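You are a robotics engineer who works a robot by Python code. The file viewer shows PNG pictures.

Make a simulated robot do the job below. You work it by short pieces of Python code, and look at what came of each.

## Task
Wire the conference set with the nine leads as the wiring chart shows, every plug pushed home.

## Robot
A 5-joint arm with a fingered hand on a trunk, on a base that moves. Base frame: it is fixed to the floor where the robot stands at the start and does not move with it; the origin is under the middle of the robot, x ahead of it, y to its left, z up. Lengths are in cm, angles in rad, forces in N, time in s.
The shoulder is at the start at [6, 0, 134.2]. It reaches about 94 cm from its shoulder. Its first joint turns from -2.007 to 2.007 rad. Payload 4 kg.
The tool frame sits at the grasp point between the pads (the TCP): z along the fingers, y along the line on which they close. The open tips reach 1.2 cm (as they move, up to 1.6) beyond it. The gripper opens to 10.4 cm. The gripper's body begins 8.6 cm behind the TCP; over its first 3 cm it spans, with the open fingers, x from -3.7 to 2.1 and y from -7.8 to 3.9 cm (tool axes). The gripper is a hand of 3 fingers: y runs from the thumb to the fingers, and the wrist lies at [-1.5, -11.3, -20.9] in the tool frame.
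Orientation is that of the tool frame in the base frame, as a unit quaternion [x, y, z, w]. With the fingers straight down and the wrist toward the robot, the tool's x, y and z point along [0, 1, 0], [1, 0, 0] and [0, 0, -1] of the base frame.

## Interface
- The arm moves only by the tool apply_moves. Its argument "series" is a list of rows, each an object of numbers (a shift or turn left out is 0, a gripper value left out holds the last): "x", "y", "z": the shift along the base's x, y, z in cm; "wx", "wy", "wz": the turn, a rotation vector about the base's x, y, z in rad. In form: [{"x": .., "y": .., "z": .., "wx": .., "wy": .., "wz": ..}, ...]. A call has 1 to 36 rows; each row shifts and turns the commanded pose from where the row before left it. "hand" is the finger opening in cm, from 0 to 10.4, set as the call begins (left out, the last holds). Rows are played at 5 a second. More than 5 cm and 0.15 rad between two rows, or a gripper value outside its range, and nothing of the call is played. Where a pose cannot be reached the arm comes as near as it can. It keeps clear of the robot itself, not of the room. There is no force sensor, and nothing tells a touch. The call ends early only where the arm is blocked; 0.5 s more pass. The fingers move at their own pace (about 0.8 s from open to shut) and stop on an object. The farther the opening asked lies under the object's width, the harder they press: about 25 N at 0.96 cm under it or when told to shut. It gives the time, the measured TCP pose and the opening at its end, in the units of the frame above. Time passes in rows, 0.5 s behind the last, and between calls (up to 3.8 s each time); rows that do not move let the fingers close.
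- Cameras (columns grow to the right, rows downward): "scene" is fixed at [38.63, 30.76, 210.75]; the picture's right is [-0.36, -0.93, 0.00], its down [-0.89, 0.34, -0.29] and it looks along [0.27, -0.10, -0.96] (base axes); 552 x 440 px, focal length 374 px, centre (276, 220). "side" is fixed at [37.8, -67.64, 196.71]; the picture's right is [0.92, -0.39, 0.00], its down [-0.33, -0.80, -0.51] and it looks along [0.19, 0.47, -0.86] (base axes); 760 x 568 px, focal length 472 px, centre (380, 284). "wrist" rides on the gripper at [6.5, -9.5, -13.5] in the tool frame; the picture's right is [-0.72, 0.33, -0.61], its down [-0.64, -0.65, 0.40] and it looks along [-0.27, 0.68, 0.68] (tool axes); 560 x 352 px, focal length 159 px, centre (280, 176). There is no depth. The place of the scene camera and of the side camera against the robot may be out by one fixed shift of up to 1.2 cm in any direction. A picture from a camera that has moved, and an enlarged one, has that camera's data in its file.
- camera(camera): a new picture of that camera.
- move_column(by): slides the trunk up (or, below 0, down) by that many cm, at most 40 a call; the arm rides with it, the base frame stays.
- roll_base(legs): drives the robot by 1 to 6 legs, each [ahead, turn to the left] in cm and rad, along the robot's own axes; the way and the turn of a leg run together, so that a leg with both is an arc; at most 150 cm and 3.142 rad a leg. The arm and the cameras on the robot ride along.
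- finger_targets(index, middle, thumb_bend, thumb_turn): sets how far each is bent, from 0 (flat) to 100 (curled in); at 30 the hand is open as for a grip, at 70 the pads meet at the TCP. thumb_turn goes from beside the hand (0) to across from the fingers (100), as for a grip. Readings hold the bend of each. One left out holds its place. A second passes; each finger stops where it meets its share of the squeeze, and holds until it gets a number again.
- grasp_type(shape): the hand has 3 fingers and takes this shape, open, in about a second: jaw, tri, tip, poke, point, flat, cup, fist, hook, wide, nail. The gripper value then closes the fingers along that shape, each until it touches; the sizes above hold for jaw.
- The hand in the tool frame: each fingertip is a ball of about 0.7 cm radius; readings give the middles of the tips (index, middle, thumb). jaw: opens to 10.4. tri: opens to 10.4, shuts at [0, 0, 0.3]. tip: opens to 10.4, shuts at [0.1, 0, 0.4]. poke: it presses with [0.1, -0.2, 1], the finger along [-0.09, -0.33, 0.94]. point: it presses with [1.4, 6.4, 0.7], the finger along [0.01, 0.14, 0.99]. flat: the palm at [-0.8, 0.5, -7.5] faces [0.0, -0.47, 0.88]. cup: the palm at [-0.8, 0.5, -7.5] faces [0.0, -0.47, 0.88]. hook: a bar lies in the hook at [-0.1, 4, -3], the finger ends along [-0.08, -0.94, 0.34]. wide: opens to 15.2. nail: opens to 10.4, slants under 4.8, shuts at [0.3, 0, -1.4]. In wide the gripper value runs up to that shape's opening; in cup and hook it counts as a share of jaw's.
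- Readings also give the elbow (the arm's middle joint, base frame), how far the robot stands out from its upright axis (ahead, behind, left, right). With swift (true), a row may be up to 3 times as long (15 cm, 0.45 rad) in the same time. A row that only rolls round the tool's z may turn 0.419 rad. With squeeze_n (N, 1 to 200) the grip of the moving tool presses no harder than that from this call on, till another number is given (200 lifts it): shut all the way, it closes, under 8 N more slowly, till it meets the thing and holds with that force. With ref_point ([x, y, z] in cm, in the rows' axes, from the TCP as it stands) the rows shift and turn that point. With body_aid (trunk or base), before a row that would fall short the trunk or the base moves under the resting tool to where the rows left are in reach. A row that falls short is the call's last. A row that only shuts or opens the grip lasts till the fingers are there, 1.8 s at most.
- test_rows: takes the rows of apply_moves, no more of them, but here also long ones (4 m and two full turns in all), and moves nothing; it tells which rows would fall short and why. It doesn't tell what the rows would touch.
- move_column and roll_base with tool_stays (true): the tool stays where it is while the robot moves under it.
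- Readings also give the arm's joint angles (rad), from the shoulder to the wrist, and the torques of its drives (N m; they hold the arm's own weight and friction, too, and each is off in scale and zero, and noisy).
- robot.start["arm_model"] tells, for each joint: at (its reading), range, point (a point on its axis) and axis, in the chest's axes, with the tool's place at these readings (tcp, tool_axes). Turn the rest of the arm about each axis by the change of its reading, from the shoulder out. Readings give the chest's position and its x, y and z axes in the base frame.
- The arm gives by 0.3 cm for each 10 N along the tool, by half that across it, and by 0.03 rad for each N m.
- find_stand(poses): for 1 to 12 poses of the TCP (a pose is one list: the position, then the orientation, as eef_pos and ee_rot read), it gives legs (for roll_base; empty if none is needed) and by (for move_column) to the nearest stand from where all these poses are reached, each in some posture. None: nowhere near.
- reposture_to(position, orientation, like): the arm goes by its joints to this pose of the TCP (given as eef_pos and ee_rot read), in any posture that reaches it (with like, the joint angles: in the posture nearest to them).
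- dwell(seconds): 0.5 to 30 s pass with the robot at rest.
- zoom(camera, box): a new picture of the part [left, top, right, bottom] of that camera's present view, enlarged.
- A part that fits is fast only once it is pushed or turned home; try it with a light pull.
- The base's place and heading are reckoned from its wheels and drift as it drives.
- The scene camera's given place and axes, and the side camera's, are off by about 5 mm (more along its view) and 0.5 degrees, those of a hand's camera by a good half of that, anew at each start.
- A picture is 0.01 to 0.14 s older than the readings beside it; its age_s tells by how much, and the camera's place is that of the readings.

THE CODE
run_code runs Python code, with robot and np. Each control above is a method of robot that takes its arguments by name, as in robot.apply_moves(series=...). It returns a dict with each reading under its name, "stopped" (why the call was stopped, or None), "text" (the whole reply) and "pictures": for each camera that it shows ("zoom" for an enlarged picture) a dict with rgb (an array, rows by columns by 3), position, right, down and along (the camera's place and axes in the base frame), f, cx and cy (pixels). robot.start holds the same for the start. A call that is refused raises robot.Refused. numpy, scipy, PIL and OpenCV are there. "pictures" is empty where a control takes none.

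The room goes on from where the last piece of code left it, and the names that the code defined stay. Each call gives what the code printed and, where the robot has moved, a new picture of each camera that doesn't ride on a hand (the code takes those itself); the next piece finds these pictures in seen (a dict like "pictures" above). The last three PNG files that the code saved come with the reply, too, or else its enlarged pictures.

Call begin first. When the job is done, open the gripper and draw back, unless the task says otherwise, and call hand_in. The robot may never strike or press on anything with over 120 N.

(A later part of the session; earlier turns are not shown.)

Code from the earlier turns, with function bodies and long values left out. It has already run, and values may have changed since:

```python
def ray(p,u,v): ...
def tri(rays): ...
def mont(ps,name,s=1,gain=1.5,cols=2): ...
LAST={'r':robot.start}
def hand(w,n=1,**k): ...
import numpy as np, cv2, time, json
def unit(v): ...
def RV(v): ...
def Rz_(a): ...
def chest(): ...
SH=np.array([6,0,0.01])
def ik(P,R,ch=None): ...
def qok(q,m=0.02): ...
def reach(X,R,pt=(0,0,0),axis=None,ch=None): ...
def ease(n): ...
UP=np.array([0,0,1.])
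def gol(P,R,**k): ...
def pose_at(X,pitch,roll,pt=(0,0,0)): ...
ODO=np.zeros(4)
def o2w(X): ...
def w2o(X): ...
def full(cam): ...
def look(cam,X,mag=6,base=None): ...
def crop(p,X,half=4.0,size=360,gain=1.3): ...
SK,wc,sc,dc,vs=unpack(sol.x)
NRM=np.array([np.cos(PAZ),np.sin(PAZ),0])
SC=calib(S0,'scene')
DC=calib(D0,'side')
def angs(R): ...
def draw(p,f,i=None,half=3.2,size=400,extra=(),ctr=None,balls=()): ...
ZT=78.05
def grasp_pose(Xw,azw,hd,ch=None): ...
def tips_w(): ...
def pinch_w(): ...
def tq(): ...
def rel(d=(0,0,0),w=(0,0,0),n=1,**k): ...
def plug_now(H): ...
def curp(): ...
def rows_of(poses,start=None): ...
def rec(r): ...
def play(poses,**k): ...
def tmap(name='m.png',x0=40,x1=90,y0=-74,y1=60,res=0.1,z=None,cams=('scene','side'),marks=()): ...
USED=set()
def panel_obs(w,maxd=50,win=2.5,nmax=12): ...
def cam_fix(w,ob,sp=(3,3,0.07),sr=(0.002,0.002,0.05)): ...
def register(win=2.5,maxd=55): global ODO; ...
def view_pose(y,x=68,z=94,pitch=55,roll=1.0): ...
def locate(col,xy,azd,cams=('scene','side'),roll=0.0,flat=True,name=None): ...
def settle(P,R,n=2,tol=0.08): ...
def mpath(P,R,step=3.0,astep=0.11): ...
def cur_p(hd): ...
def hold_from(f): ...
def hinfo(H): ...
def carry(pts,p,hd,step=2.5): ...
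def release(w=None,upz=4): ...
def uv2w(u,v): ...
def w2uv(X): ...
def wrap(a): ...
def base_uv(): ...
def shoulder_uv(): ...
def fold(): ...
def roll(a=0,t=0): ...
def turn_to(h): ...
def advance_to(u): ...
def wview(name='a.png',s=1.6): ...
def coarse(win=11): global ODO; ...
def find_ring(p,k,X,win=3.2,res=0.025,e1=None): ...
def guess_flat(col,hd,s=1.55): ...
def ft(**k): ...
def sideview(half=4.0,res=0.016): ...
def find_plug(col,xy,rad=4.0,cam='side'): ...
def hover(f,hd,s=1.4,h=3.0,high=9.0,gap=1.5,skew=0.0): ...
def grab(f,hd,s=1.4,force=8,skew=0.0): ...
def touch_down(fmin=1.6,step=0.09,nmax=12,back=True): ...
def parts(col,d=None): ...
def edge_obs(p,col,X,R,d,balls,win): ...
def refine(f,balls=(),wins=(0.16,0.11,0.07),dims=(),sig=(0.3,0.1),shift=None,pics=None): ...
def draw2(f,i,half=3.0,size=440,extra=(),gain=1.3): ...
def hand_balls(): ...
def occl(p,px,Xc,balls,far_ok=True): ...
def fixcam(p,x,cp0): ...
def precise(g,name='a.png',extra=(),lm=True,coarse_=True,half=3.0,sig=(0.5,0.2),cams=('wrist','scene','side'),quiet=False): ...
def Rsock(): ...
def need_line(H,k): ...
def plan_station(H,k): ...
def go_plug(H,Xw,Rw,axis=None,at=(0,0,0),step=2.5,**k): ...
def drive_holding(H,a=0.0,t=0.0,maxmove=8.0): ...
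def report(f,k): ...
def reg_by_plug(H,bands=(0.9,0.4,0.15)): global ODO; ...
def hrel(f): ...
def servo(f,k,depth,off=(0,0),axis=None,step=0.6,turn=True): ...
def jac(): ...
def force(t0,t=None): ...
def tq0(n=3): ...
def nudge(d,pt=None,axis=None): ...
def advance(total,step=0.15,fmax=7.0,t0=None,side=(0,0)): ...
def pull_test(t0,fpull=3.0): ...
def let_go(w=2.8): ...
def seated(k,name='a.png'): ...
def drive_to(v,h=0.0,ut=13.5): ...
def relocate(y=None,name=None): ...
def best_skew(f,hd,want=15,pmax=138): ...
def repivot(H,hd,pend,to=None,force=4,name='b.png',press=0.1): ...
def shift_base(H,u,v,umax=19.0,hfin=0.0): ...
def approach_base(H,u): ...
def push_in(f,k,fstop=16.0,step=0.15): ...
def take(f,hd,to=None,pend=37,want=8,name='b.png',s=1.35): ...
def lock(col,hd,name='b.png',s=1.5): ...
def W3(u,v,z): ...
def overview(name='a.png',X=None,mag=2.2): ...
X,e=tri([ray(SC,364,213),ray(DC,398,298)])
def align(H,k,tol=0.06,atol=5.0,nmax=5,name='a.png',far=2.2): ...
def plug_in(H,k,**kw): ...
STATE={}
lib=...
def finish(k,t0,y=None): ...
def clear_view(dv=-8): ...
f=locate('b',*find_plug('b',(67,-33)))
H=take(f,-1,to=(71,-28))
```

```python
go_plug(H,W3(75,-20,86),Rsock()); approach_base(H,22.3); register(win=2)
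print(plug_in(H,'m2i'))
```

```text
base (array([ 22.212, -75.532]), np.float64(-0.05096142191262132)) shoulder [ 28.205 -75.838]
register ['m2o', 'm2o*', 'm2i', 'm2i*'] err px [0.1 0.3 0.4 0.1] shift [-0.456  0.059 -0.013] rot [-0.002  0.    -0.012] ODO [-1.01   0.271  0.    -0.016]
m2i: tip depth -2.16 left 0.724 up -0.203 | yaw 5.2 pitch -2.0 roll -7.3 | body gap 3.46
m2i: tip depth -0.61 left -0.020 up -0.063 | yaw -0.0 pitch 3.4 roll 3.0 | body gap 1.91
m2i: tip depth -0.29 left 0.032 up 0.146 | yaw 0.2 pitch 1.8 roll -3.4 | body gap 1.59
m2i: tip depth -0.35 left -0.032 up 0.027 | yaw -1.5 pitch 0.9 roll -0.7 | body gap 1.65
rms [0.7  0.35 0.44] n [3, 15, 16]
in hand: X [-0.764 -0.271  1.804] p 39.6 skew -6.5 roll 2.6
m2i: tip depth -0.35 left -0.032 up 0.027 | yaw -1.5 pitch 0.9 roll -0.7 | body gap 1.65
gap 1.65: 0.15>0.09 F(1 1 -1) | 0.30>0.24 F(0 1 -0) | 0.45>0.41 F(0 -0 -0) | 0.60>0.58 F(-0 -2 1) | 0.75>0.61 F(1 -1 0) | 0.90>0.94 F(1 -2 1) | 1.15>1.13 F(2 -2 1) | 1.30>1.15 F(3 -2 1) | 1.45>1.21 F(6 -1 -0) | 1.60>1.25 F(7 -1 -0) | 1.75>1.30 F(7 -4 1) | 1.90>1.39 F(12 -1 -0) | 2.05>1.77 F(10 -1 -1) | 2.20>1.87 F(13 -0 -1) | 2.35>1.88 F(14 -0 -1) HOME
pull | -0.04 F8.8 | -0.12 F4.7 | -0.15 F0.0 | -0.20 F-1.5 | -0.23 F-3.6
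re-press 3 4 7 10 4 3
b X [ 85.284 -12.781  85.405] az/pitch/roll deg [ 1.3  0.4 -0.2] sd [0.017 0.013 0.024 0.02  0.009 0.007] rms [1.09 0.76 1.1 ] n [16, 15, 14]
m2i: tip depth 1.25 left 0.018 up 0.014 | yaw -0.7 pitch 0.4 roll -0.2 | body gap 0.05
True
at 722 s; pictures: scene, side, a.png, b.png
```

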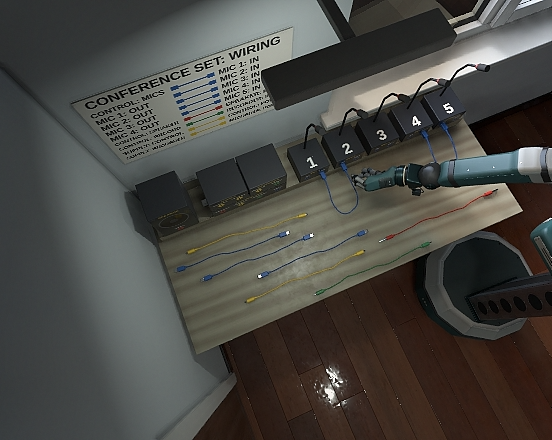

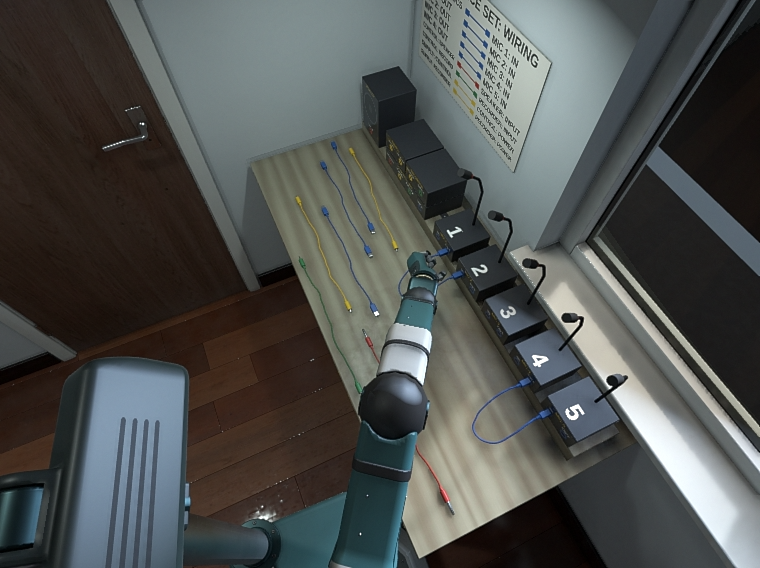

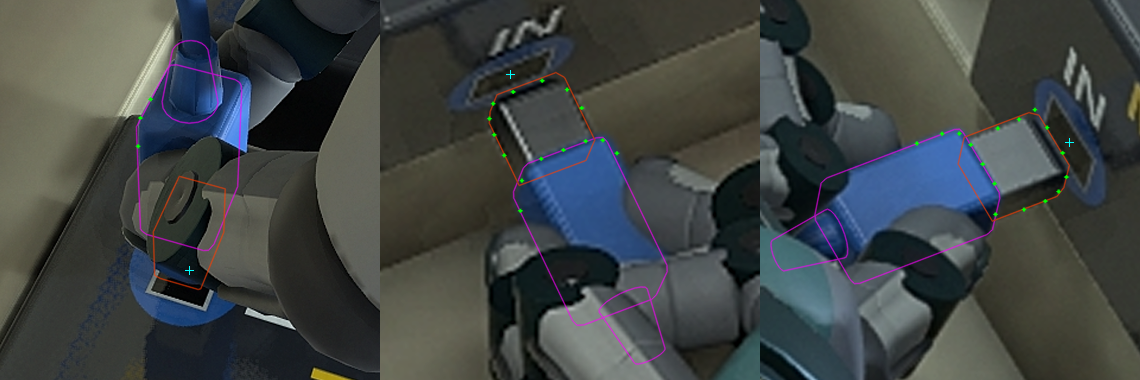

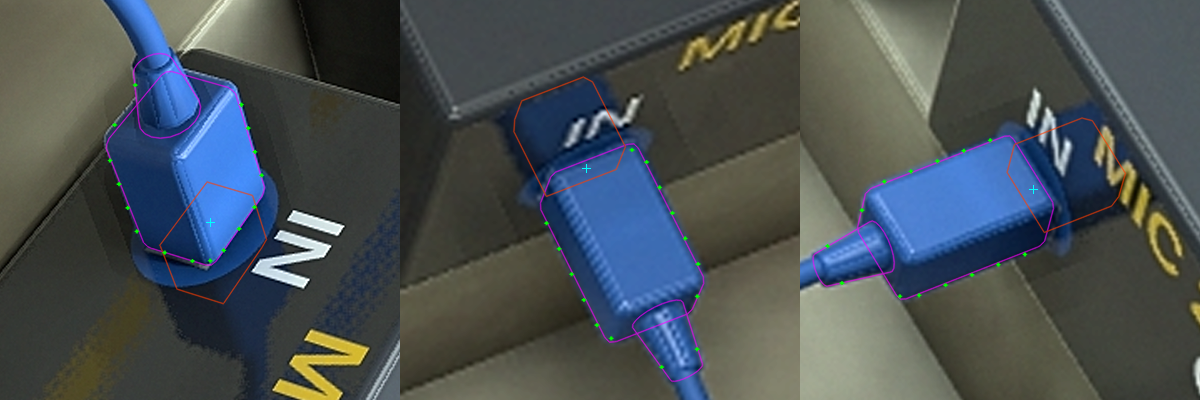

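```python
lib=r'''
def register(win=2.5,maxd=55,sh=0.004):
    global ODO
    w=full('wrist'); ob=panel_obs(w,maxd,win)
    if len(ob)<3: print('too few landmarks',[o[0] for o in ob]); return None
    x,e=cam_fix(w,ob,sr=(0.002,0.002,sh)); cp=np.array(w['position']); po=w2o(cp)
    if (e<1.0).sum()<3 or (e<1.0).mean()<0.5: print('bad registration',e.round(1)); return None
    ODO=ODO.copy(); ODO[3]+=x[5]; ODO[:2]=(cp+x[:3]-Rz_(ODO[3])@po)[:2]
    print('register %d/%d'%((e<1).sum(),len(ob)),'shift',x[:3].round(2),'rot',x[3:].round(3))
    return w,ob,x
def relocate(y=None,name=None):
    us,vs_=shoulder_uv()
    if y is None: y=float(np.clip(vs_,-55,30))
    for x in (64,67,70):
        P,R=view_pose(y,x=x,z=97,roll=1.1)
        if qok(ik(P,R)): break
    play(mpath(P,R)); coarse(); out=register(sh=0.03); print(base_uv(),shoulder_uv())
    if out is None: raise RuntimeError('registration failed')
    if name: wview(name,1.2)
def drive_to(v,h=0.0,ut=13.5,folded=False):
    if not folded: fold()
    (u0,v0),h0=base_uv()
    if u0>ut+3:
        if abs(h0)>0.9: raise RuntimeError('heading')
        roll((ut+1-u0)/np.cos(h0))
    (u0,v0),h0=base_uv()
    if abs(v-v0)>0.5:
        hd_=-np.pi/2; bias=0.022*(hd_-h0)
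        if abs(v-v0)>15:
            hd_=np.arctan2(v-v0,ut-u0); hd_=hd_-np.pi if hd_>0 else hd_
        turn_to(hd_-bias)
        if abs(v-v0)>40: turn_to(hd_-bias)
        roll((v-v0)/np.sin(base_uv()[1])/1.02)
    turn_to(h); print('base',base_uv())
'''
open('lib26.py','w').write(lib); exec(lib)
drive_to(-45); relocate(-25); clear_view()
f=locate('b',*find_plug('b',(60.1,-10.5),rad=2.5))
H=take(f,-1,to=(63,-17)); plan_station(H,'m2o')
```

```text
base (array([ 12.415, -45.913]), np.float64(-0.05331539671585972))
1 0.98 [0.6 1.1]; 2 0.99 [0.9 1. ]; 3 0.97 [1.2 1. ]; 4 0.99 [1.4 0.9]; 5 0.99 [1.7 1. ]; coarse 0.019
register 13/13 shift [-0.08  0.09  0.01] rot [-0.    -0.    -0.001]
(array([ 13.738, -46.224]), np.float64(-0.035869777155057125)) [ 19.734 -46.439]
found [ 60.05 -10.2  -90.     0.92]
b X [ 60.143 -11.647  78.688] az/pitch/roll deg [-87.5  -0.8   1.3] sd [0.01  0.011 0.023 0.014 0.016 0.005] rms [0.09 0.11] n [1113, 1659]
skew 8.0
p 135.6 q [-0.665  0.875  0.     2.246  0.    -0.958  1.039]
Traceback (most recent call last):
  File "code71", line 39, in <module>
    H=take(f,-1,to=(63,-17)); plan_station(H,'m2o')
ValueError: joint limit [-0.233  0.077  0.     2.561  0.    -0.026  0.682]
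at 748 s; pictures: scene, side, 1375_zoom.png, 1376_zoom.png, 1377_zoom.png
```

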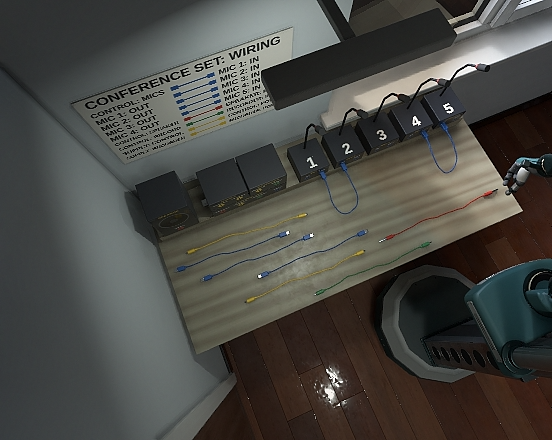

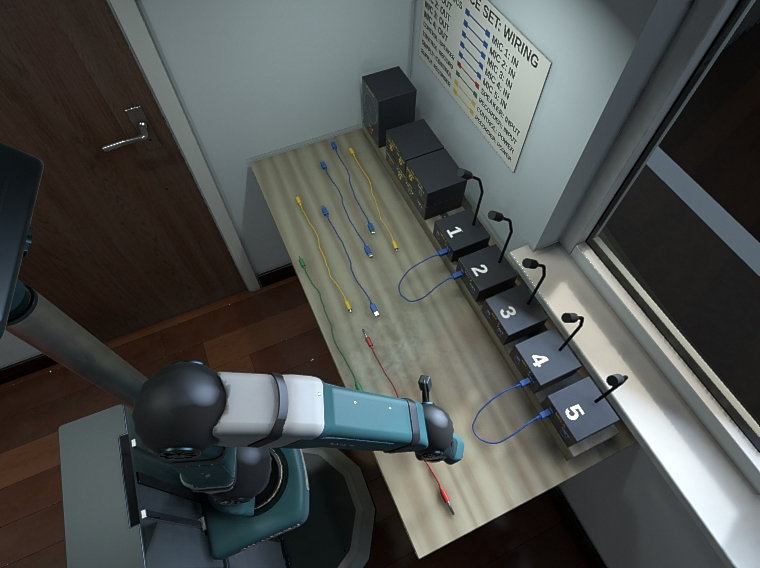

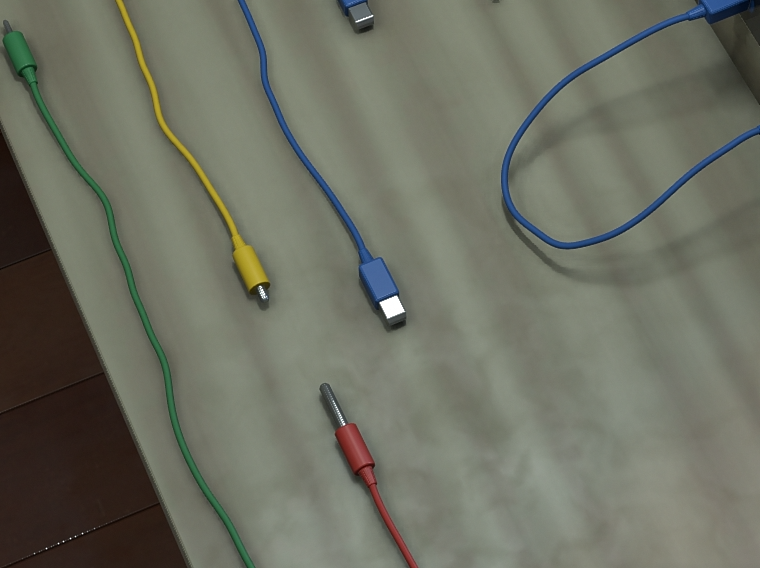

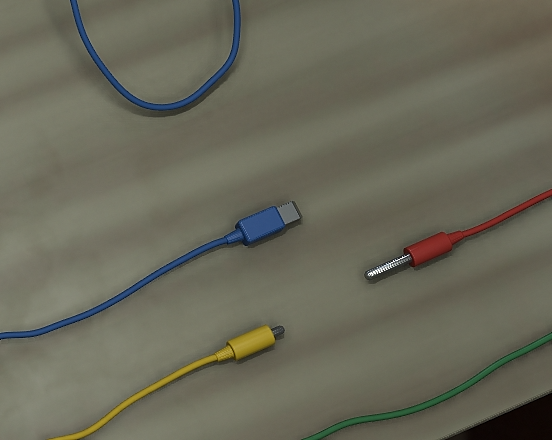

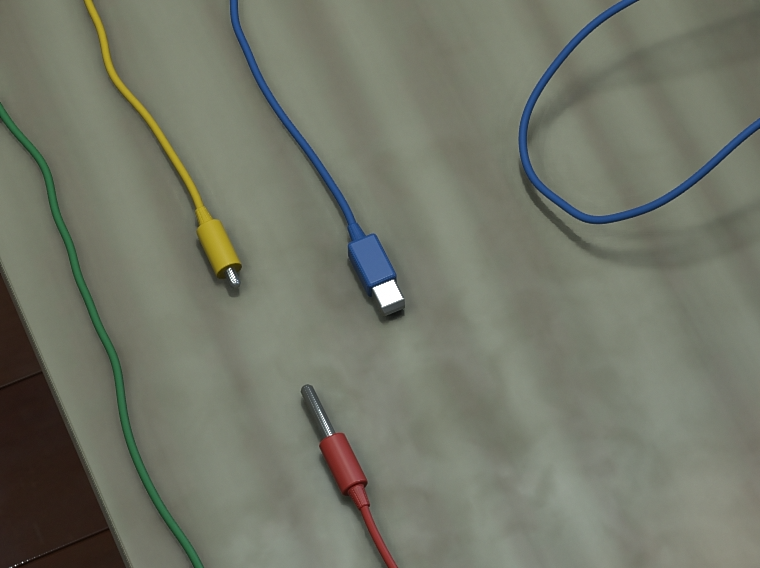

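```python
lib=r'''
def mpath(P,R,step=3.0,astep=0.11):
    Pa,Ra=curp(); qa=ik(Pa,Ra); qb=ik(P,R); pa=qa[[1,3,5]].sum()-np.pi/2; pb=qb[[1,3,5]].sum()-np.pi/2
    c,A=chest(); S=c+A@SH
    def cyl(X): d=A.T@(X-S); return np.array([np.hypot(d[0],d[1]),np.arctan2(d[1],d[0]),d[2]])
    ca,cb=cyl(Pa),cyl(P); last=None
    for mode in (0,1,2,3):
        def pos(t):
            if mode==0: return Pa+(P-Pa)*t
            r,a,z=ca+(cb-ca)*t; r+=(mode-1)*3*np.sin(np.pi*t); return S+A@np.array([r*np.cos(a),r*np.sin(a),z])
        n=max(2,int(np.ceil(max(np.linalg.norm(P-Pa)/step,(abs(pb-pa)+abs(qb[6]-qa[6])+abs(qb[0]-qa[0]))/astep))))
        while True:
            out=[pose_at(pos(t),pa+(pb-pa)*t,qa[6]+(qb[6]-qa[6])*t) for t in ease(n)]
            if all(np.linalg.norm([r['x'],r['y'],r['z']])<4.8 and np.linalg.norm([r['wx'],r['wy'],r['wz']])<0.145 for r in rows_of(out)): break
            n=int(n*1.2)+1
        try: bad=[ik(*o) for o in out if not qok(ik(*o),0.01)]
        except ValueError as e: bad=[str(e)]
        if mode>0 and max(o2w(o[0])@NRM for o in out)>max(75,o2w(Pa)@NRM+0.3,o2w(P)@NRM+0.3): bad=['too near the devices']
        if not bad: return out
    raise ValueError('no path %s'%bad[0])
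def hang(H,tail_v):
    """lift the lead until it hangs free"""
    u,v=w2uv(pinch_w()); u1=min(max(u+3,66),71); vm=tail_v+np.sign(v-tail_v)*10
    carry([W3(u,v+(vm-v)*0.15,90),W3(u1,v+(vm-v)*0.75,107),W3(u1,vm,117),W3(u1,vm,124)],np.radians(30),-1,step=2.0); rec(robot.dwell(seconds=2))
def carry_pose():
    c,A=chest(); S=c+A@SH; X=S+A@np.array([42,8,0]); X[2]=125
    carry([o2w(X)],np.radians(30),-1,step=2.0); rec(robot.dwell(seconds=1))
'''
open('lib27.py','w').write(lib); exec(lib)
H=take(f,-1,to=(63,-17)); plan_station(H,'m2o')
```

```text
skew 8.0
p 135.6 q [-0.665  0.875  0.     2.246  0.    -0.958  1.039]
wrist sees it shifted by [ 0.092 -0.107  0.003] n [1846] rms [0.12]
touch 1.14:0.9 0.95:-0.4 0.96:0.3 0.92:-0.4 0.94:2.4
t 761.8 pos [60.61, -10.68, 79.19] w 0.94 bend [66.0, 98.0, 65.0, 100.0] tips [[0.1, 1.14, 0.43], [-0.82, -0.26, -5.43], [0.15, -1.52, 0.31]] stop None
pivot [135.679 -95.88 ] [36.824 -5.687] [ 62.957 -17.026  78.82 ]
t 771.4 pos [63.15, -16.87, 79.1] w 1.28 bend [67.0, 97.0, 64.0, 100.0] tips [[0.08, 0.98, 0.39], [-0.82, -0.26, -5.43], [0.12, -1.41, 0.24]] stop None
touch 1.02:0.8 0.88:-0.4 0.83:-0.3 0.79:2.0 0.61:3.8
b X [ 64.139 -17.349  81.214] az/pitch/roll deg [-12.7   0.7   3.1] sd [0.01  0.013 0.028 0.015 0.012 0.007] rms [0.13 0.22 0.12] n [1384, 421, 949]
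b X [ 64.134 -17.367  81.132] az/pitch/roll deg [-13.4  -0.5   2.3] sd [0.01  0.009 0.023 0.028 0.012 0.007] rms [0.17 0.52 0.36] n [5, 14, 22]
in hand: X [-0.415 -0.392  1.401] p 36.5 skew -7.8 roll -2.1
wrist [ 68.586 -33.972 100.035] psi 50.1 now 14.3 shoulder (np.float64(19.7), np.float64(-46.4)) u for this v 58.2 dist 20.2
  u 24 v -87.3 dist 70.6  u 27 v -83.7 dist 66.0  u 30 v -80.2 dist 61.4
at 777 s; pictures: scene, side, b.png
```

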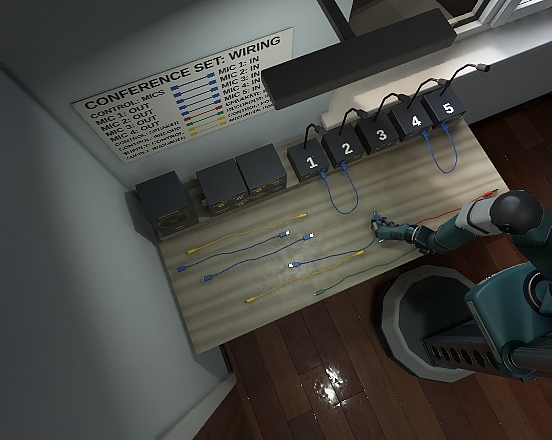

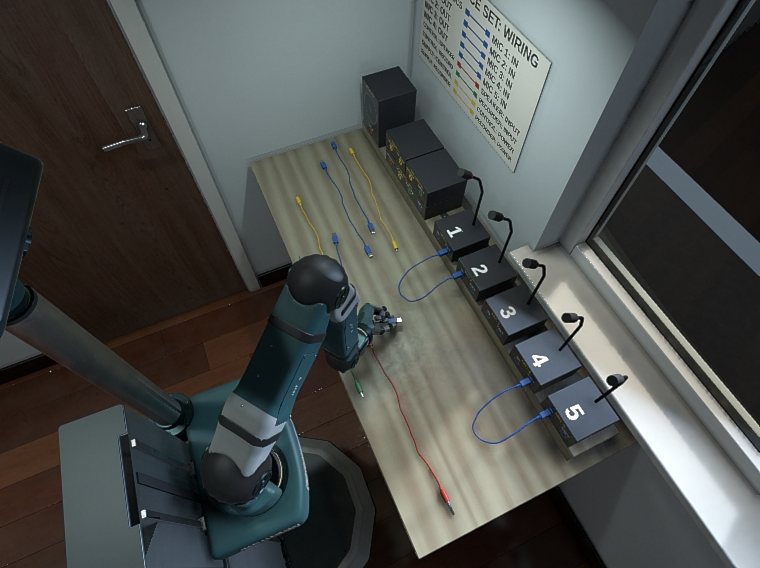

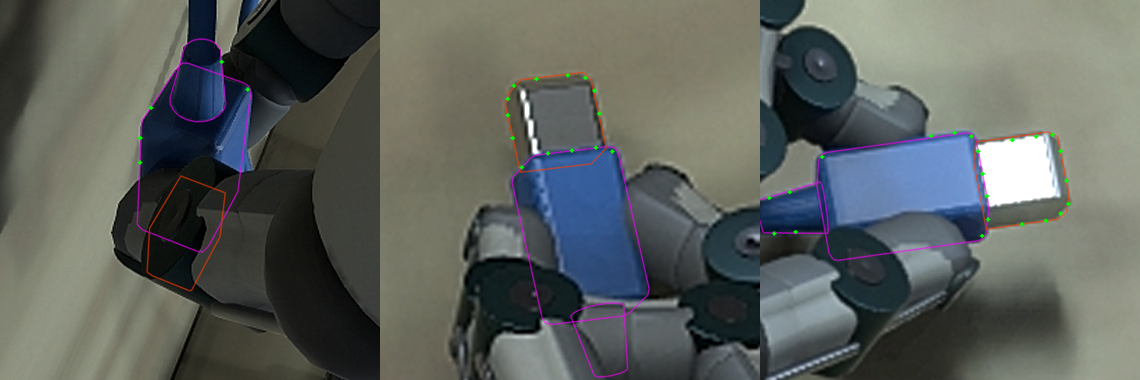

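```python
lib=r'''
def hang_register(v):
    carry([W3(70,v,124)],np.radians(34),-1,step=2.0); rec(robot.dwell(seconds=1.5)); coarse(); out=register(sh=0.03,maxd=65); print(base_uv(),shoulder_uv())
    if out is None: raise RuntimeError('registration failed')
'''
open('lib28.py','w').write(lib); exec(lib)
hang(H,16); carry_pose()
drive_to(-82,folded=True); hang_register(-50)
overview('a.png',W3(68,-50,95),1.8)
```

```text
Traceback (most recent call last):
  File "code73", line 7, in <module>
    hang(H,16); carry_pose()
                ~~~~~~~~~~^^
  File "code36", line 6, in carry
    for o in path: assert qok(ik(*o),0.01),ik(*o)
                          ~~~^^^^^^^^^^^^^
AssertionError: [-0.529 -0.336  0.     2.259  0.     0.058 -1.237]
at 785 s; pictures: scene, side
```

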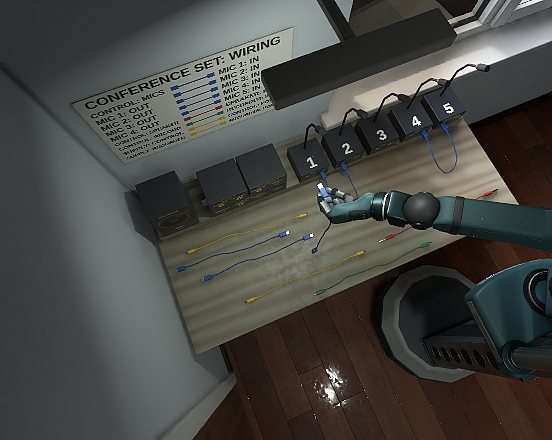

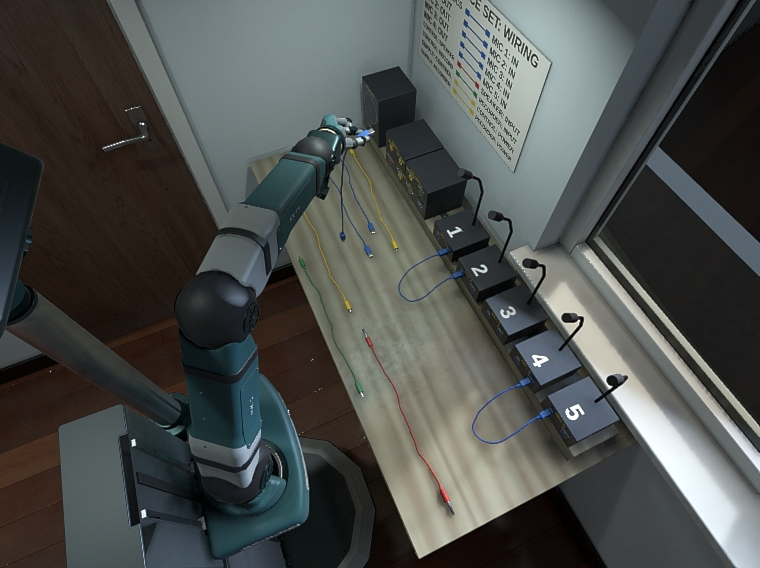

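```python
lib=r'''
def carry_pose():
    c,A=chest(); S=c+A@SH; X=S+A@np.array([52,8,0]); X[2]=124
    carry([o2w(X)],np.radians(30),-1,step=2.0); rec(robot.dwell(seconds=1))
'''
open('lib29.py','w').write(lib); exec(lib)
carry_pose()
drive_to(-82,folded=True); hang_register(-50)
overview('a.png',W3(68,-50,95),1.8)
```

```text
base (array([ 15.872, -80.898]), np.float64(-0.0121683269514552))
3 0.92 [-1.9  0.6]; 4 0.98 [-1.7  0.7]; 5 1.0 [ 7.3 10.4]; coarse 0.014
register 9/9 shift [ 0.15  0.2  -0.11] rot [-0.001  0.002 -0.004]
(array([ 14.735, -80.872]), np.float64(-0.001494214962217466)) [ 20.735 -80.881]
at 813 s; pictures: scene, side, a.png
```

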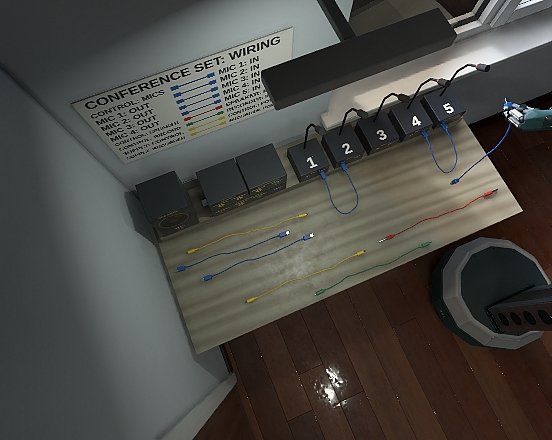

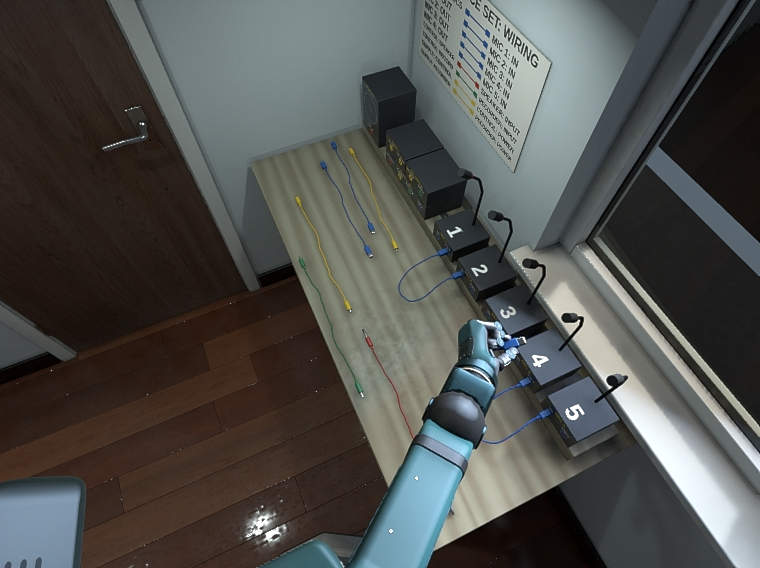

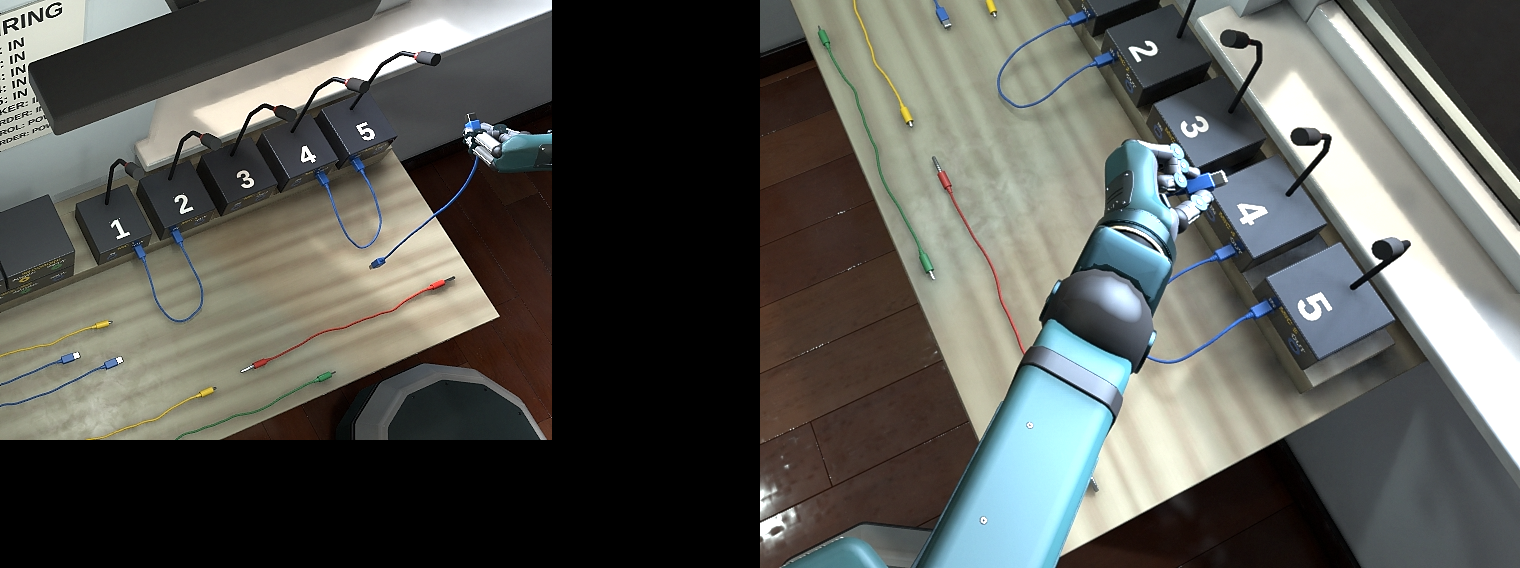

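```python
src=open('lib13.py').read().replace("0.1).astype(np.float32).min(2)\n        c=cv2","0.1).astype(np.float32).min(2); im=(im+np.random.rand(*im.shape)*6).astype(np.float32)\n        c=cv2"); open('lib13.py','w').write(src); exec(src)
lib=r'''
def lay(k,u=69.0):
    v=w2uv(SK[k])[1]
    carry([W3(u,v-35,124),W3(u,v-35,119)],np.radians(32),-1,step=1.5); rec(robot.dwell(seconds=3))
    carry([W3(u,v-33,115),W3(u,v-26,111),W3(u,v-17,104),W3(u+3,v-8,95),W3(75,v-2,89)],np.radians(35),-1,step=1.5)
'''
open('lib30.py','w').write(lib); exec(lib)
lay('m2o'); approach_base(H,22.3); register(win=2)
print(plug_in(H,'m2o'))
```

```text
base (array([ 22.395, -80.96 ]), np.float64(-0.0011942673045504115)) shoulder [ 28.395 -80.968]
register 6/6 shift [ 0.01 -0.05 -0.02] rot [-0.001  0.    -0.   ]
m2o: tip depth -2.06 left 0.432 up 0.310 | yaw 6.3 pitch 6.8 roll -7.0 | body gap 3.34
m2o: tip depth -0.74 left 0.120 up 0.126 | yaw -0.8 pitch -0.2 roll 3.9 | body gap 2.04
m2o: tip depth -0.37 left 0.036 up -0.048 | yaw 1.6 pitch -1.2 roll 2.4 | body gap 1.67
rms [0.66 0.4  0.59] n [4, 15, 14]
in hand: X [-0.681 -0.211  1.427] p 42.6 skew -1.6 roll -1.1
m2o: tip depth -0.37 left 0.036 up -0.048 | yaw 1.6 pitch -1.2 roll 2.4 | body gap 1.67
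gap 1.67: 0.15>0.03 F(0 -1 0) | 0.30>0.15 F(-0 0 0) | 0.45>0.36 F(-1 -1 1) | 0.60>0.49 F(1 -0 -0) | 0.75>0.56 F(1 -1 1) | 0.90>0.69 F(3 -0 1) | 1.15>1.04 F(3 -0 -0) | 1.30>1.01 F(2 -1 2) | 1.45>1.06 F(4 -2 1) | 1.60>1.23 F(6 -1 1) | 1.75>1.28 F(9 -0 1) | 1.90>1.43 F(11 -1 1) | 2.05>1.36 F(14 -0 1) | 2.20>1.82 F(10 -1 1) | 2.35>1.85 F(11 -0 1) | 2.50>1.87 F(13 -1 2) | 2.65>1.73 F(16 0 1) HOME
pull | -0.02 F13.4 | 0.07 F6.6 | -0.00 F1.0 | -0.13 F-0.9 | -0.18 F-3.3
re-press 1 3 7 10 4 3
b X [ 85.464 -18.412  85.448] az/pitch/roll deg [ 0.4  0.8 -1. ] sd [0.015 0.012 0.023 0.02  0.009 0.006] rms [0.83 0.67 0.55] n [17, 15, 16]
m2o: tip depth 1.24 left -0.030 up 0.068 | yaw -1.6 pitch 0.8 roll -1.0 | body gap 0.06
True
at 852 s; pictures: scene, side, a.png, b.png
```

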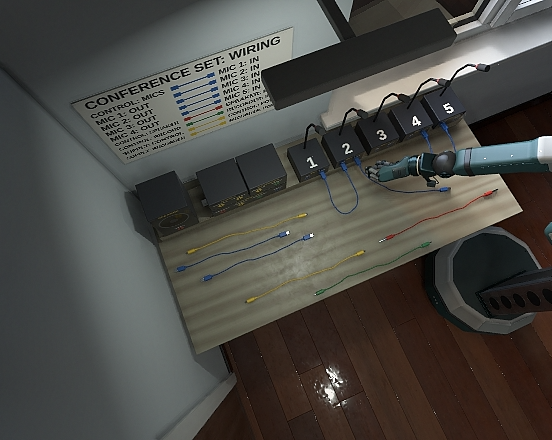

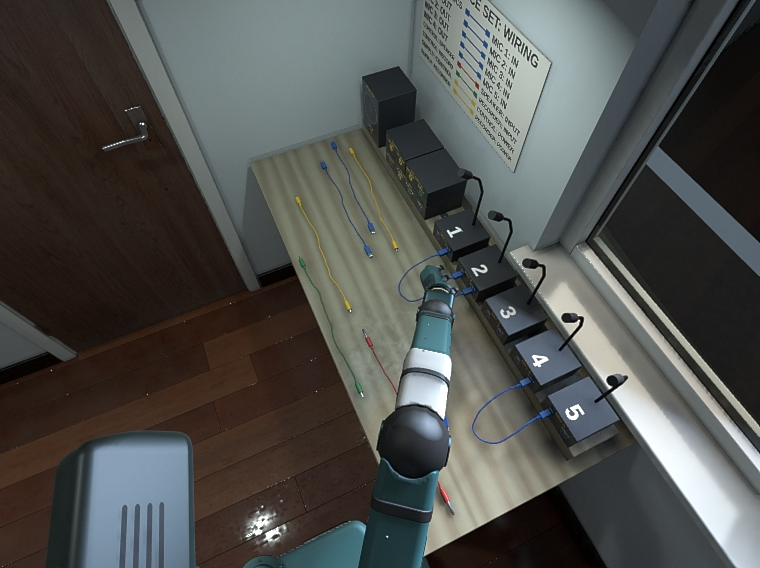

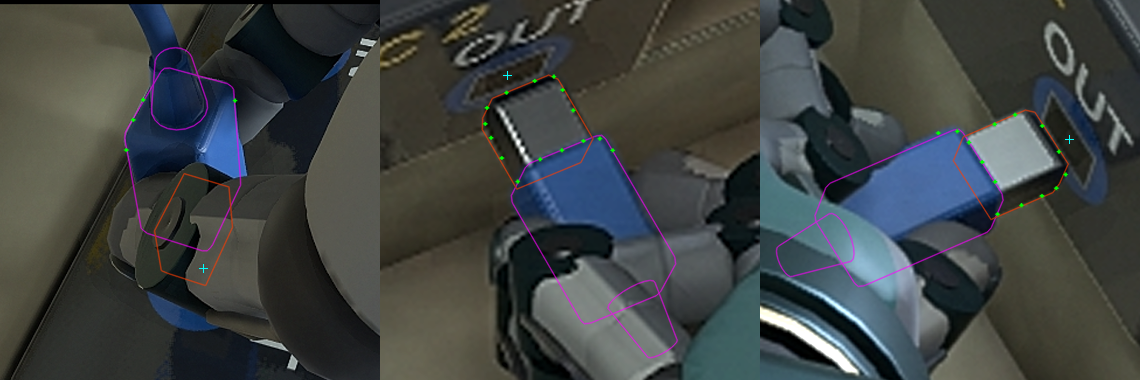

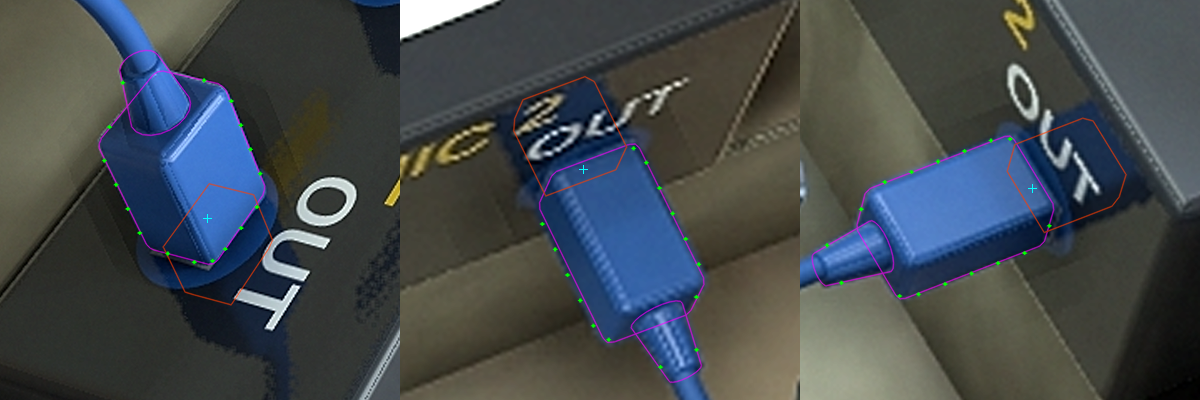

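```python
fold(); roll(-9); relocate(-40); clear_view(-12)
tmap('a.png',y0=-74,y1=0,cams=('scene',))
f=locate('b',*find_plug('b',(64,-47.5),rad=4.5)); print(best_skew(f,-1,8,140))
```

```text
1 0.98 [-0.1  0.2]; 2 0.98 [-0.   0.1]; 3 0.96 [0. 0.]; 4 0.99 [0. 0.]; 5 0.99 [0. 0.]; coarse 0.001
register 9/9 shift [-0.06 -0.07 -0.  ] rot [0.001 0.    0.001]
(array([ 13.458, -81.192]), np.float64(-7.411245351685025e-05)) [ 19.458 -81.193]
found [  64.55  -46.35 -102.      0.84]
b X [ 64.238 -47.693  78.685] az/pitch/roll deg [-101.7   -0.9    9.8] sd [0.011 0.012 0.022 0.013 0.015 0.004] rms [0.23 0.15] n [1047, 2298]
-1.0
at 868 s; pictures: scene, side, a.png
```

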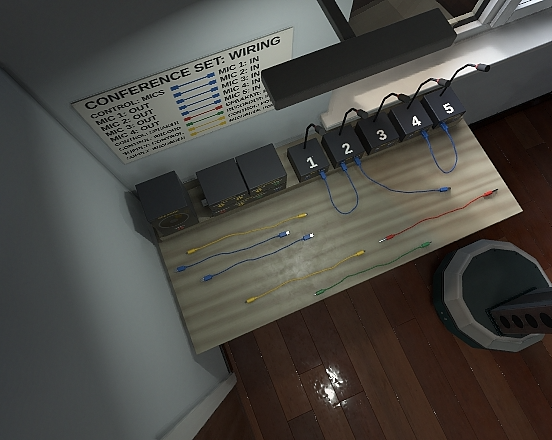

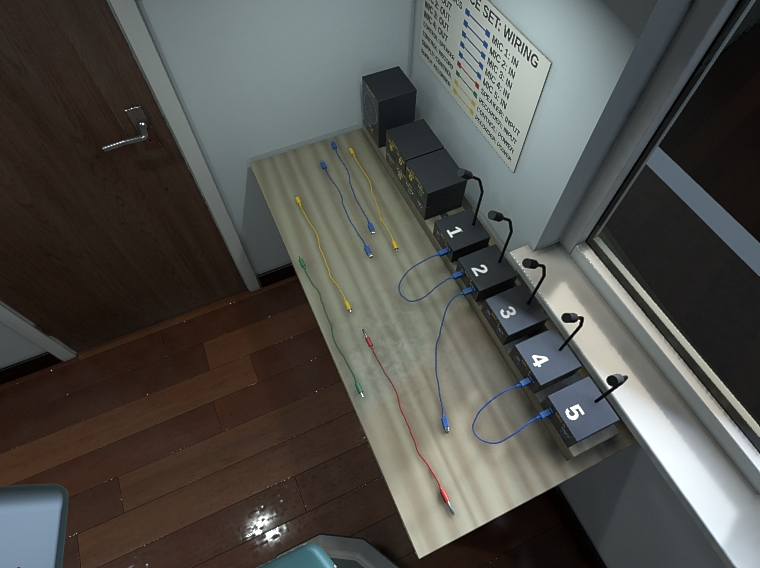

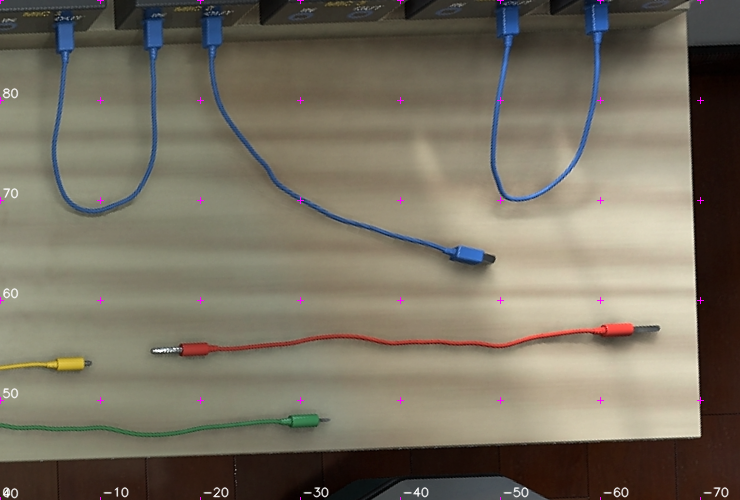

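```python
f90=locate('b',(64.5,-46.4),-102,roll=np.pi/2)
mont([draw(p_,ff,None,3,380) for ff in (f,f90) for p_ in ff['pics']],'a.png',1,1,4)
```

```text
b X [ 64.212 -47.694  78.782] az/pitch/roll deg [-101.9   -0.9   89.8] sd [0.01  0.011 0.022 0.011 0.004 0.013] rms [0.15 0.13] n [1009, 2210]
at 868 s; pictures: a.png
```

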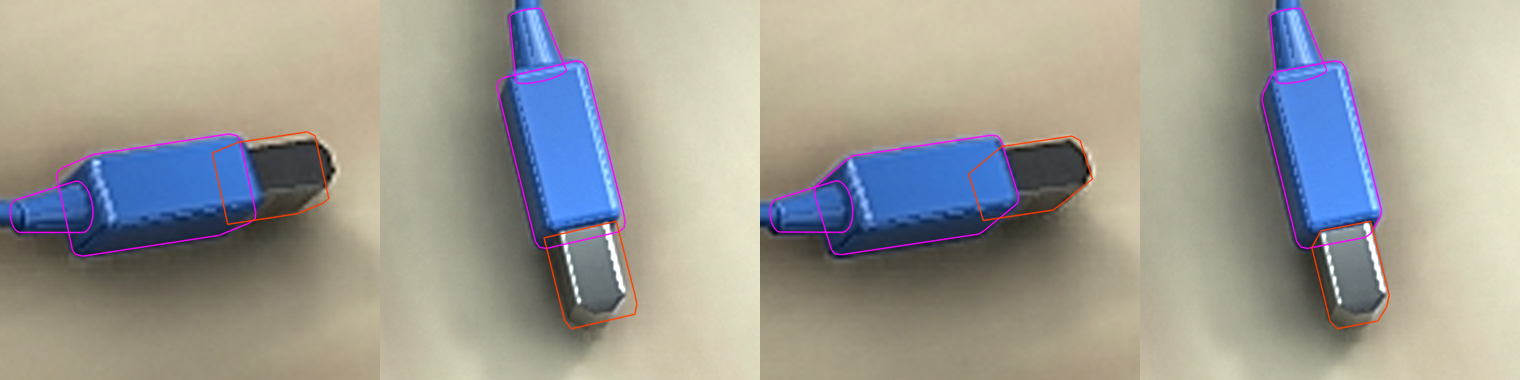

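```python
lib=r'''
def flick(f,hd=-1,push=0.45):
    a=f['R'][:,0]; az=np.arctan2(a[1],a[0]); C=f['X']-a*1.3; C[2]=ZT
    hand(6.0,squeeze_n=200); th=np.array(LAST['r']['fingertips'][2])
    for sk in range(0,-20,-2):
        P,R,p=grasp_pose(C+[0,0,1],az+hd*np.radians(sk),hd)
        if p<np.radians(134): break
    s=unit(np.cross(UP,a))*(-hd); O=C+s*0.61
    def at(sv,h): return reach(w2o(O+s*sv+UP*h),R,th)
    P1,R1=at(-2.7,8); play(mpath(P1,R1)); gol(*at(-2.7,3)); settle(*at(-2.7,3),1); gol(*at(-2.5,0.95),step=0.7); settle(*at(-2.5,0.95),1)
    path=[at(-2.3,0.95),at(-2.1,1.0)]
    for t in np.radians(np.arange(5,61,5)):
        path.append(at(-2.0*np.cos(t)+1.05*np.sin(t)+push*t/1.05,2.0*np.sin(t)+1.05*np.cos(t)))
    play(path); rel([0,0,6],n=3); print('p',np.degrees(p),'skew',sk)
def locate2(xy,rad=4.0,name='a.png'):
    c,az=find_plug('b',xy,rad); f0=locate('b',c,az); f1=locate('b',c,az,roll=np.pi/2)
    if name: mont([draw(p_,f0,None,3,300) for p_ in f0['pics']],name,1,1,2)
    flat=sum(f0['rms'])<sum(f1['rms']) and abs(angs(f0['R'])[2])<np.radians(6); print('flat' if flat else 'ON EDGE?')
    return f0,f1,flat
'''
open('lib31.py','w').write(lib); exec(lib)
flick(f90); clear_view(-12)
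f,f90,flat=locate2((65.5,-46.5))
```

```text
p 133.6989033335711 skew -4
found [  65.9   -46.45 -102.      0.87]
b X [ 65.601 -47.786  78.689] az/pitch/roll deg [-101.9   -0.7   10.4] sd [0.011 0.012 0.022 0.012 0.015 0.003] rms [0.21 0.14] n [1041, 2288]
b X [ 65.572 -47.789  78.782] az/pitch/roll deg [-102.1   -0.8   89.1] sd [0.01  0.011 0.022 0.012 0.004 0.013] rms [0.13 0.11] n [1007, 2217]
ON EDGE?
at 887 s; pictures: scene, side, a.png
```

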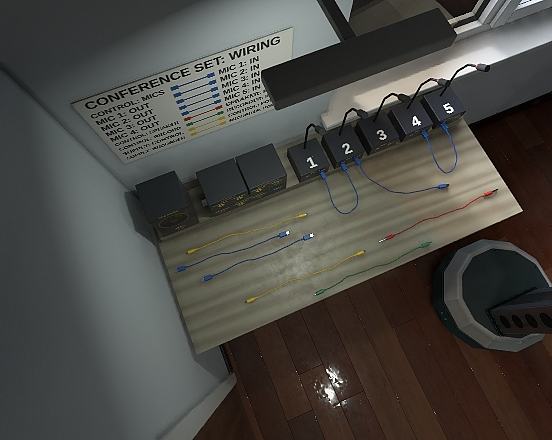

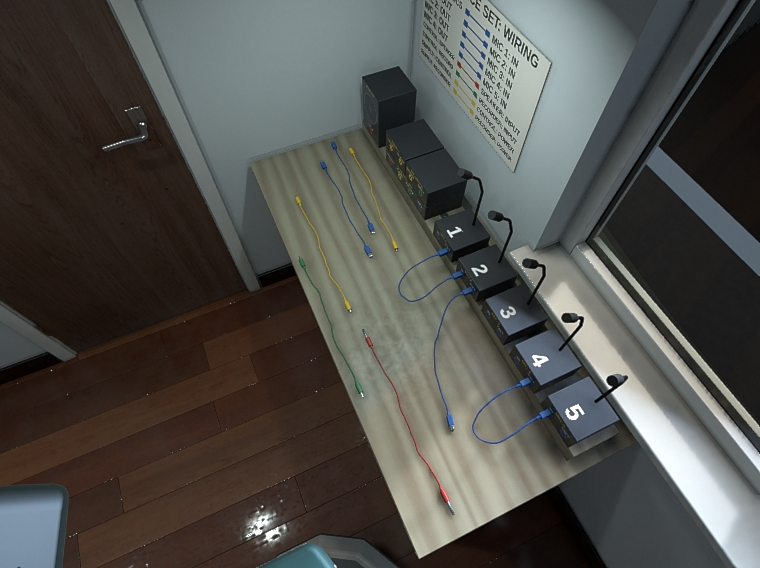

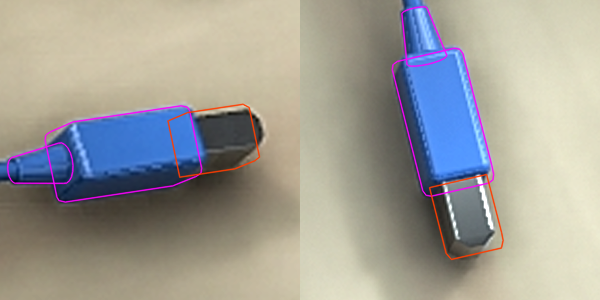

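```python
lib=r'''
def rollover(f,hd=-1,sgn=1,dist=2.1):
    a=f['R'][:,0]; az=np.arctan2(a[1],a[0]); C=f['X']-a*1.3; C[2]=ZT
    hand(3.2,squeeze_n=200); ti=np.array(LAST['r']['fingertips'][0])
    for sk in range(0,-30,-2):
        P,R,p=grasp_pose(C+[0,0,1],az+hd*np.radians(sk),hd)
        if p<np.radians(125): break
    s=unit(np.cross(UP,a))*(-hd)*sgn
    def at(sv,h): return reach(w2o(C+s*sv+UP*h),R,ti)
    play(mpath(*at(0.15,8))); gol(*at(0.15,3.5)); settle(*at(0.15,3.5),1); gol(*at(0.15,2.55),step=0.7); settle(*at(0.15,2.55),1)
    touch_down(fmin=1.3,back=False); h=tips_w()[0][2]-ZT; print('h',h,'p',np.degrees(p))
    P0,R0=curp(); X0=P0+R0@ti
    play([reach(X0+Rz_(-ODO[3])@(s*dist*t)-UP*0.15*t*t,R0,ti) for t in np.arange(1,11)/10]); rel([0,0,6],n=3)
'''
open('lib32.py','w').write(lib); exec(lib)
rollover(f90); clear_view(-12)
f,f90,flat=locate2((67,-46.7))
```

```text
touch 2.44:-0.1 2.30:0.0 2.28:3.0
h 2.287055924174396 p 123.26350516931682
found [  65.95  -46.45 -102.      0.85]
b X [ 65.575 -47.784  78.686] az/pitch/roll deg [-104.2   -0.9    9.9] sd [0.011 0.012 0.022 0.013 0.014 0.004] rms [0.2  0.15] n [1040, 2279]
b X [ 65.546 -47.777  78.784] az/pitch/roll deg [-104.4   -0.7   89. ] sd [0.01  0.011 0.022 0.012 0.004 0.013] rms [0.12 0.12] n [1011, 2203]
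ON EDGE?
at 905 s; pictures: scene, side, a.png
```

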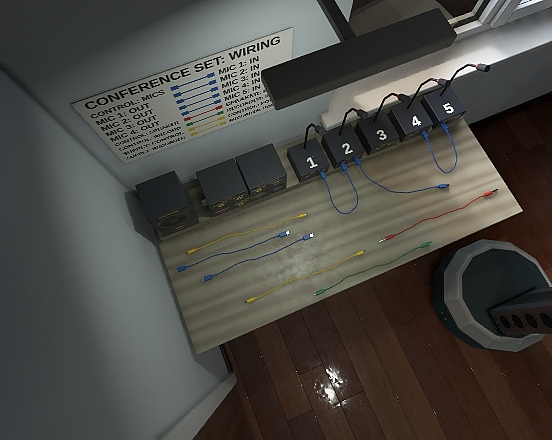

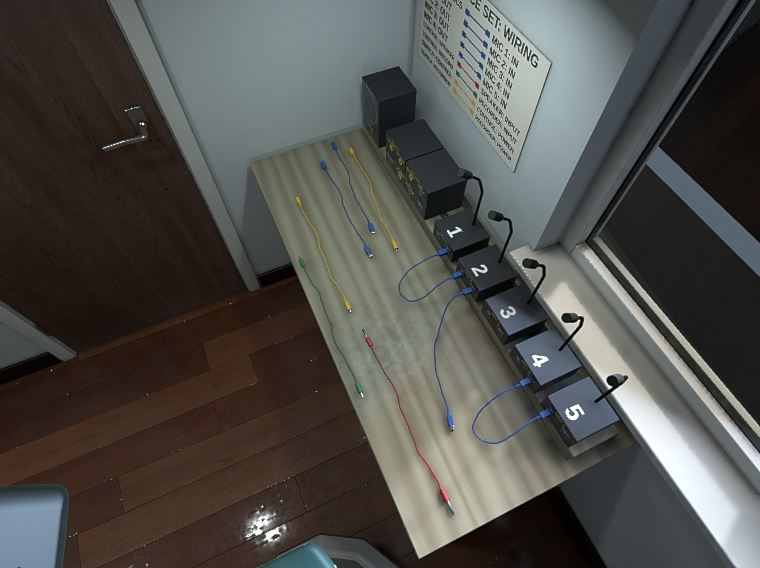

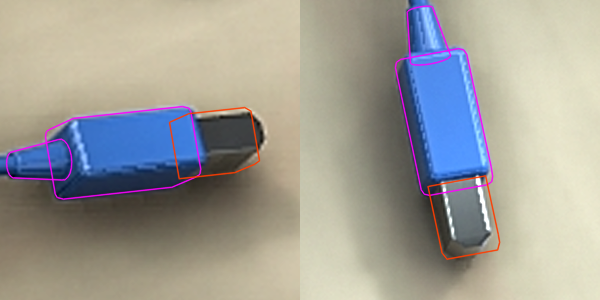

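```python
f_=f90; a=f_['R'][:,0]; az=np.arctan2(a[1],a[0]); C=f_['X']-a*1.2; C[2]=ZT
ti=np.array(LAST['r']['fingertips'][0])
for sk in range(0,-40,-2):
    P,R,p=grasp_pose(C+[0,0,1],az-np.radians(sk),-1)
    if p<np.radians(125): break
s=unit(np.cross(UP,a))
def at(sv,h): return reach(w2o(C+s*sv+UP*h),R,ti)
play(mpath(*at(-0.2,8))); gol(*at(-0.2,3.5)); settle(*at(-0.2,3.5),1); gol(*at(-0.2,2.6),step=0.7); settle(*at(-0.2,2.6),1)
t0=tq0(); touch_down(fmin=2.0,back=False); ims=[]
for i in range(6):
    w=full('wrist'); ims.append(crop(look('wrist',C+UP,6,w),C+UP+s*0.5,3,330,1.2)); print((tips_w()[0]-C)@s,tips_w()[0][2]-ZT,force(t0))
    if i<5: 
        P0,R0=curp(); play([reach(P0+R0@ti+Rz_(-ODO[3])@(s*0.45)-UP*0.05,R0,ti)])
mont(ims,'a.png',1,1,3)
```

```text
touch 2.47:-1.2 2.45:-0.2 2.43:3.5
-0.3229894902771381 2.4134491758818655 [-0.357 -0.623 -1.859]
-0.32197352387610567 2.35871350307508 [ 1.505  0.179 -4.046]
0.5391833575356828 2.348742483477153 [ 0.549 -0.568 -4.143]
1.1197844600699176 2.2153236155161125 [ 0.043  0.424 -3.585]
1.289421527135959 2.1834858701075888 [ 1.417  1.139 -3.451]
1.8779518684065981 2.0295341030786886 [ 0.934  0.605 -1.099]
at 919 s; pictures: scene, side, a.png
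```

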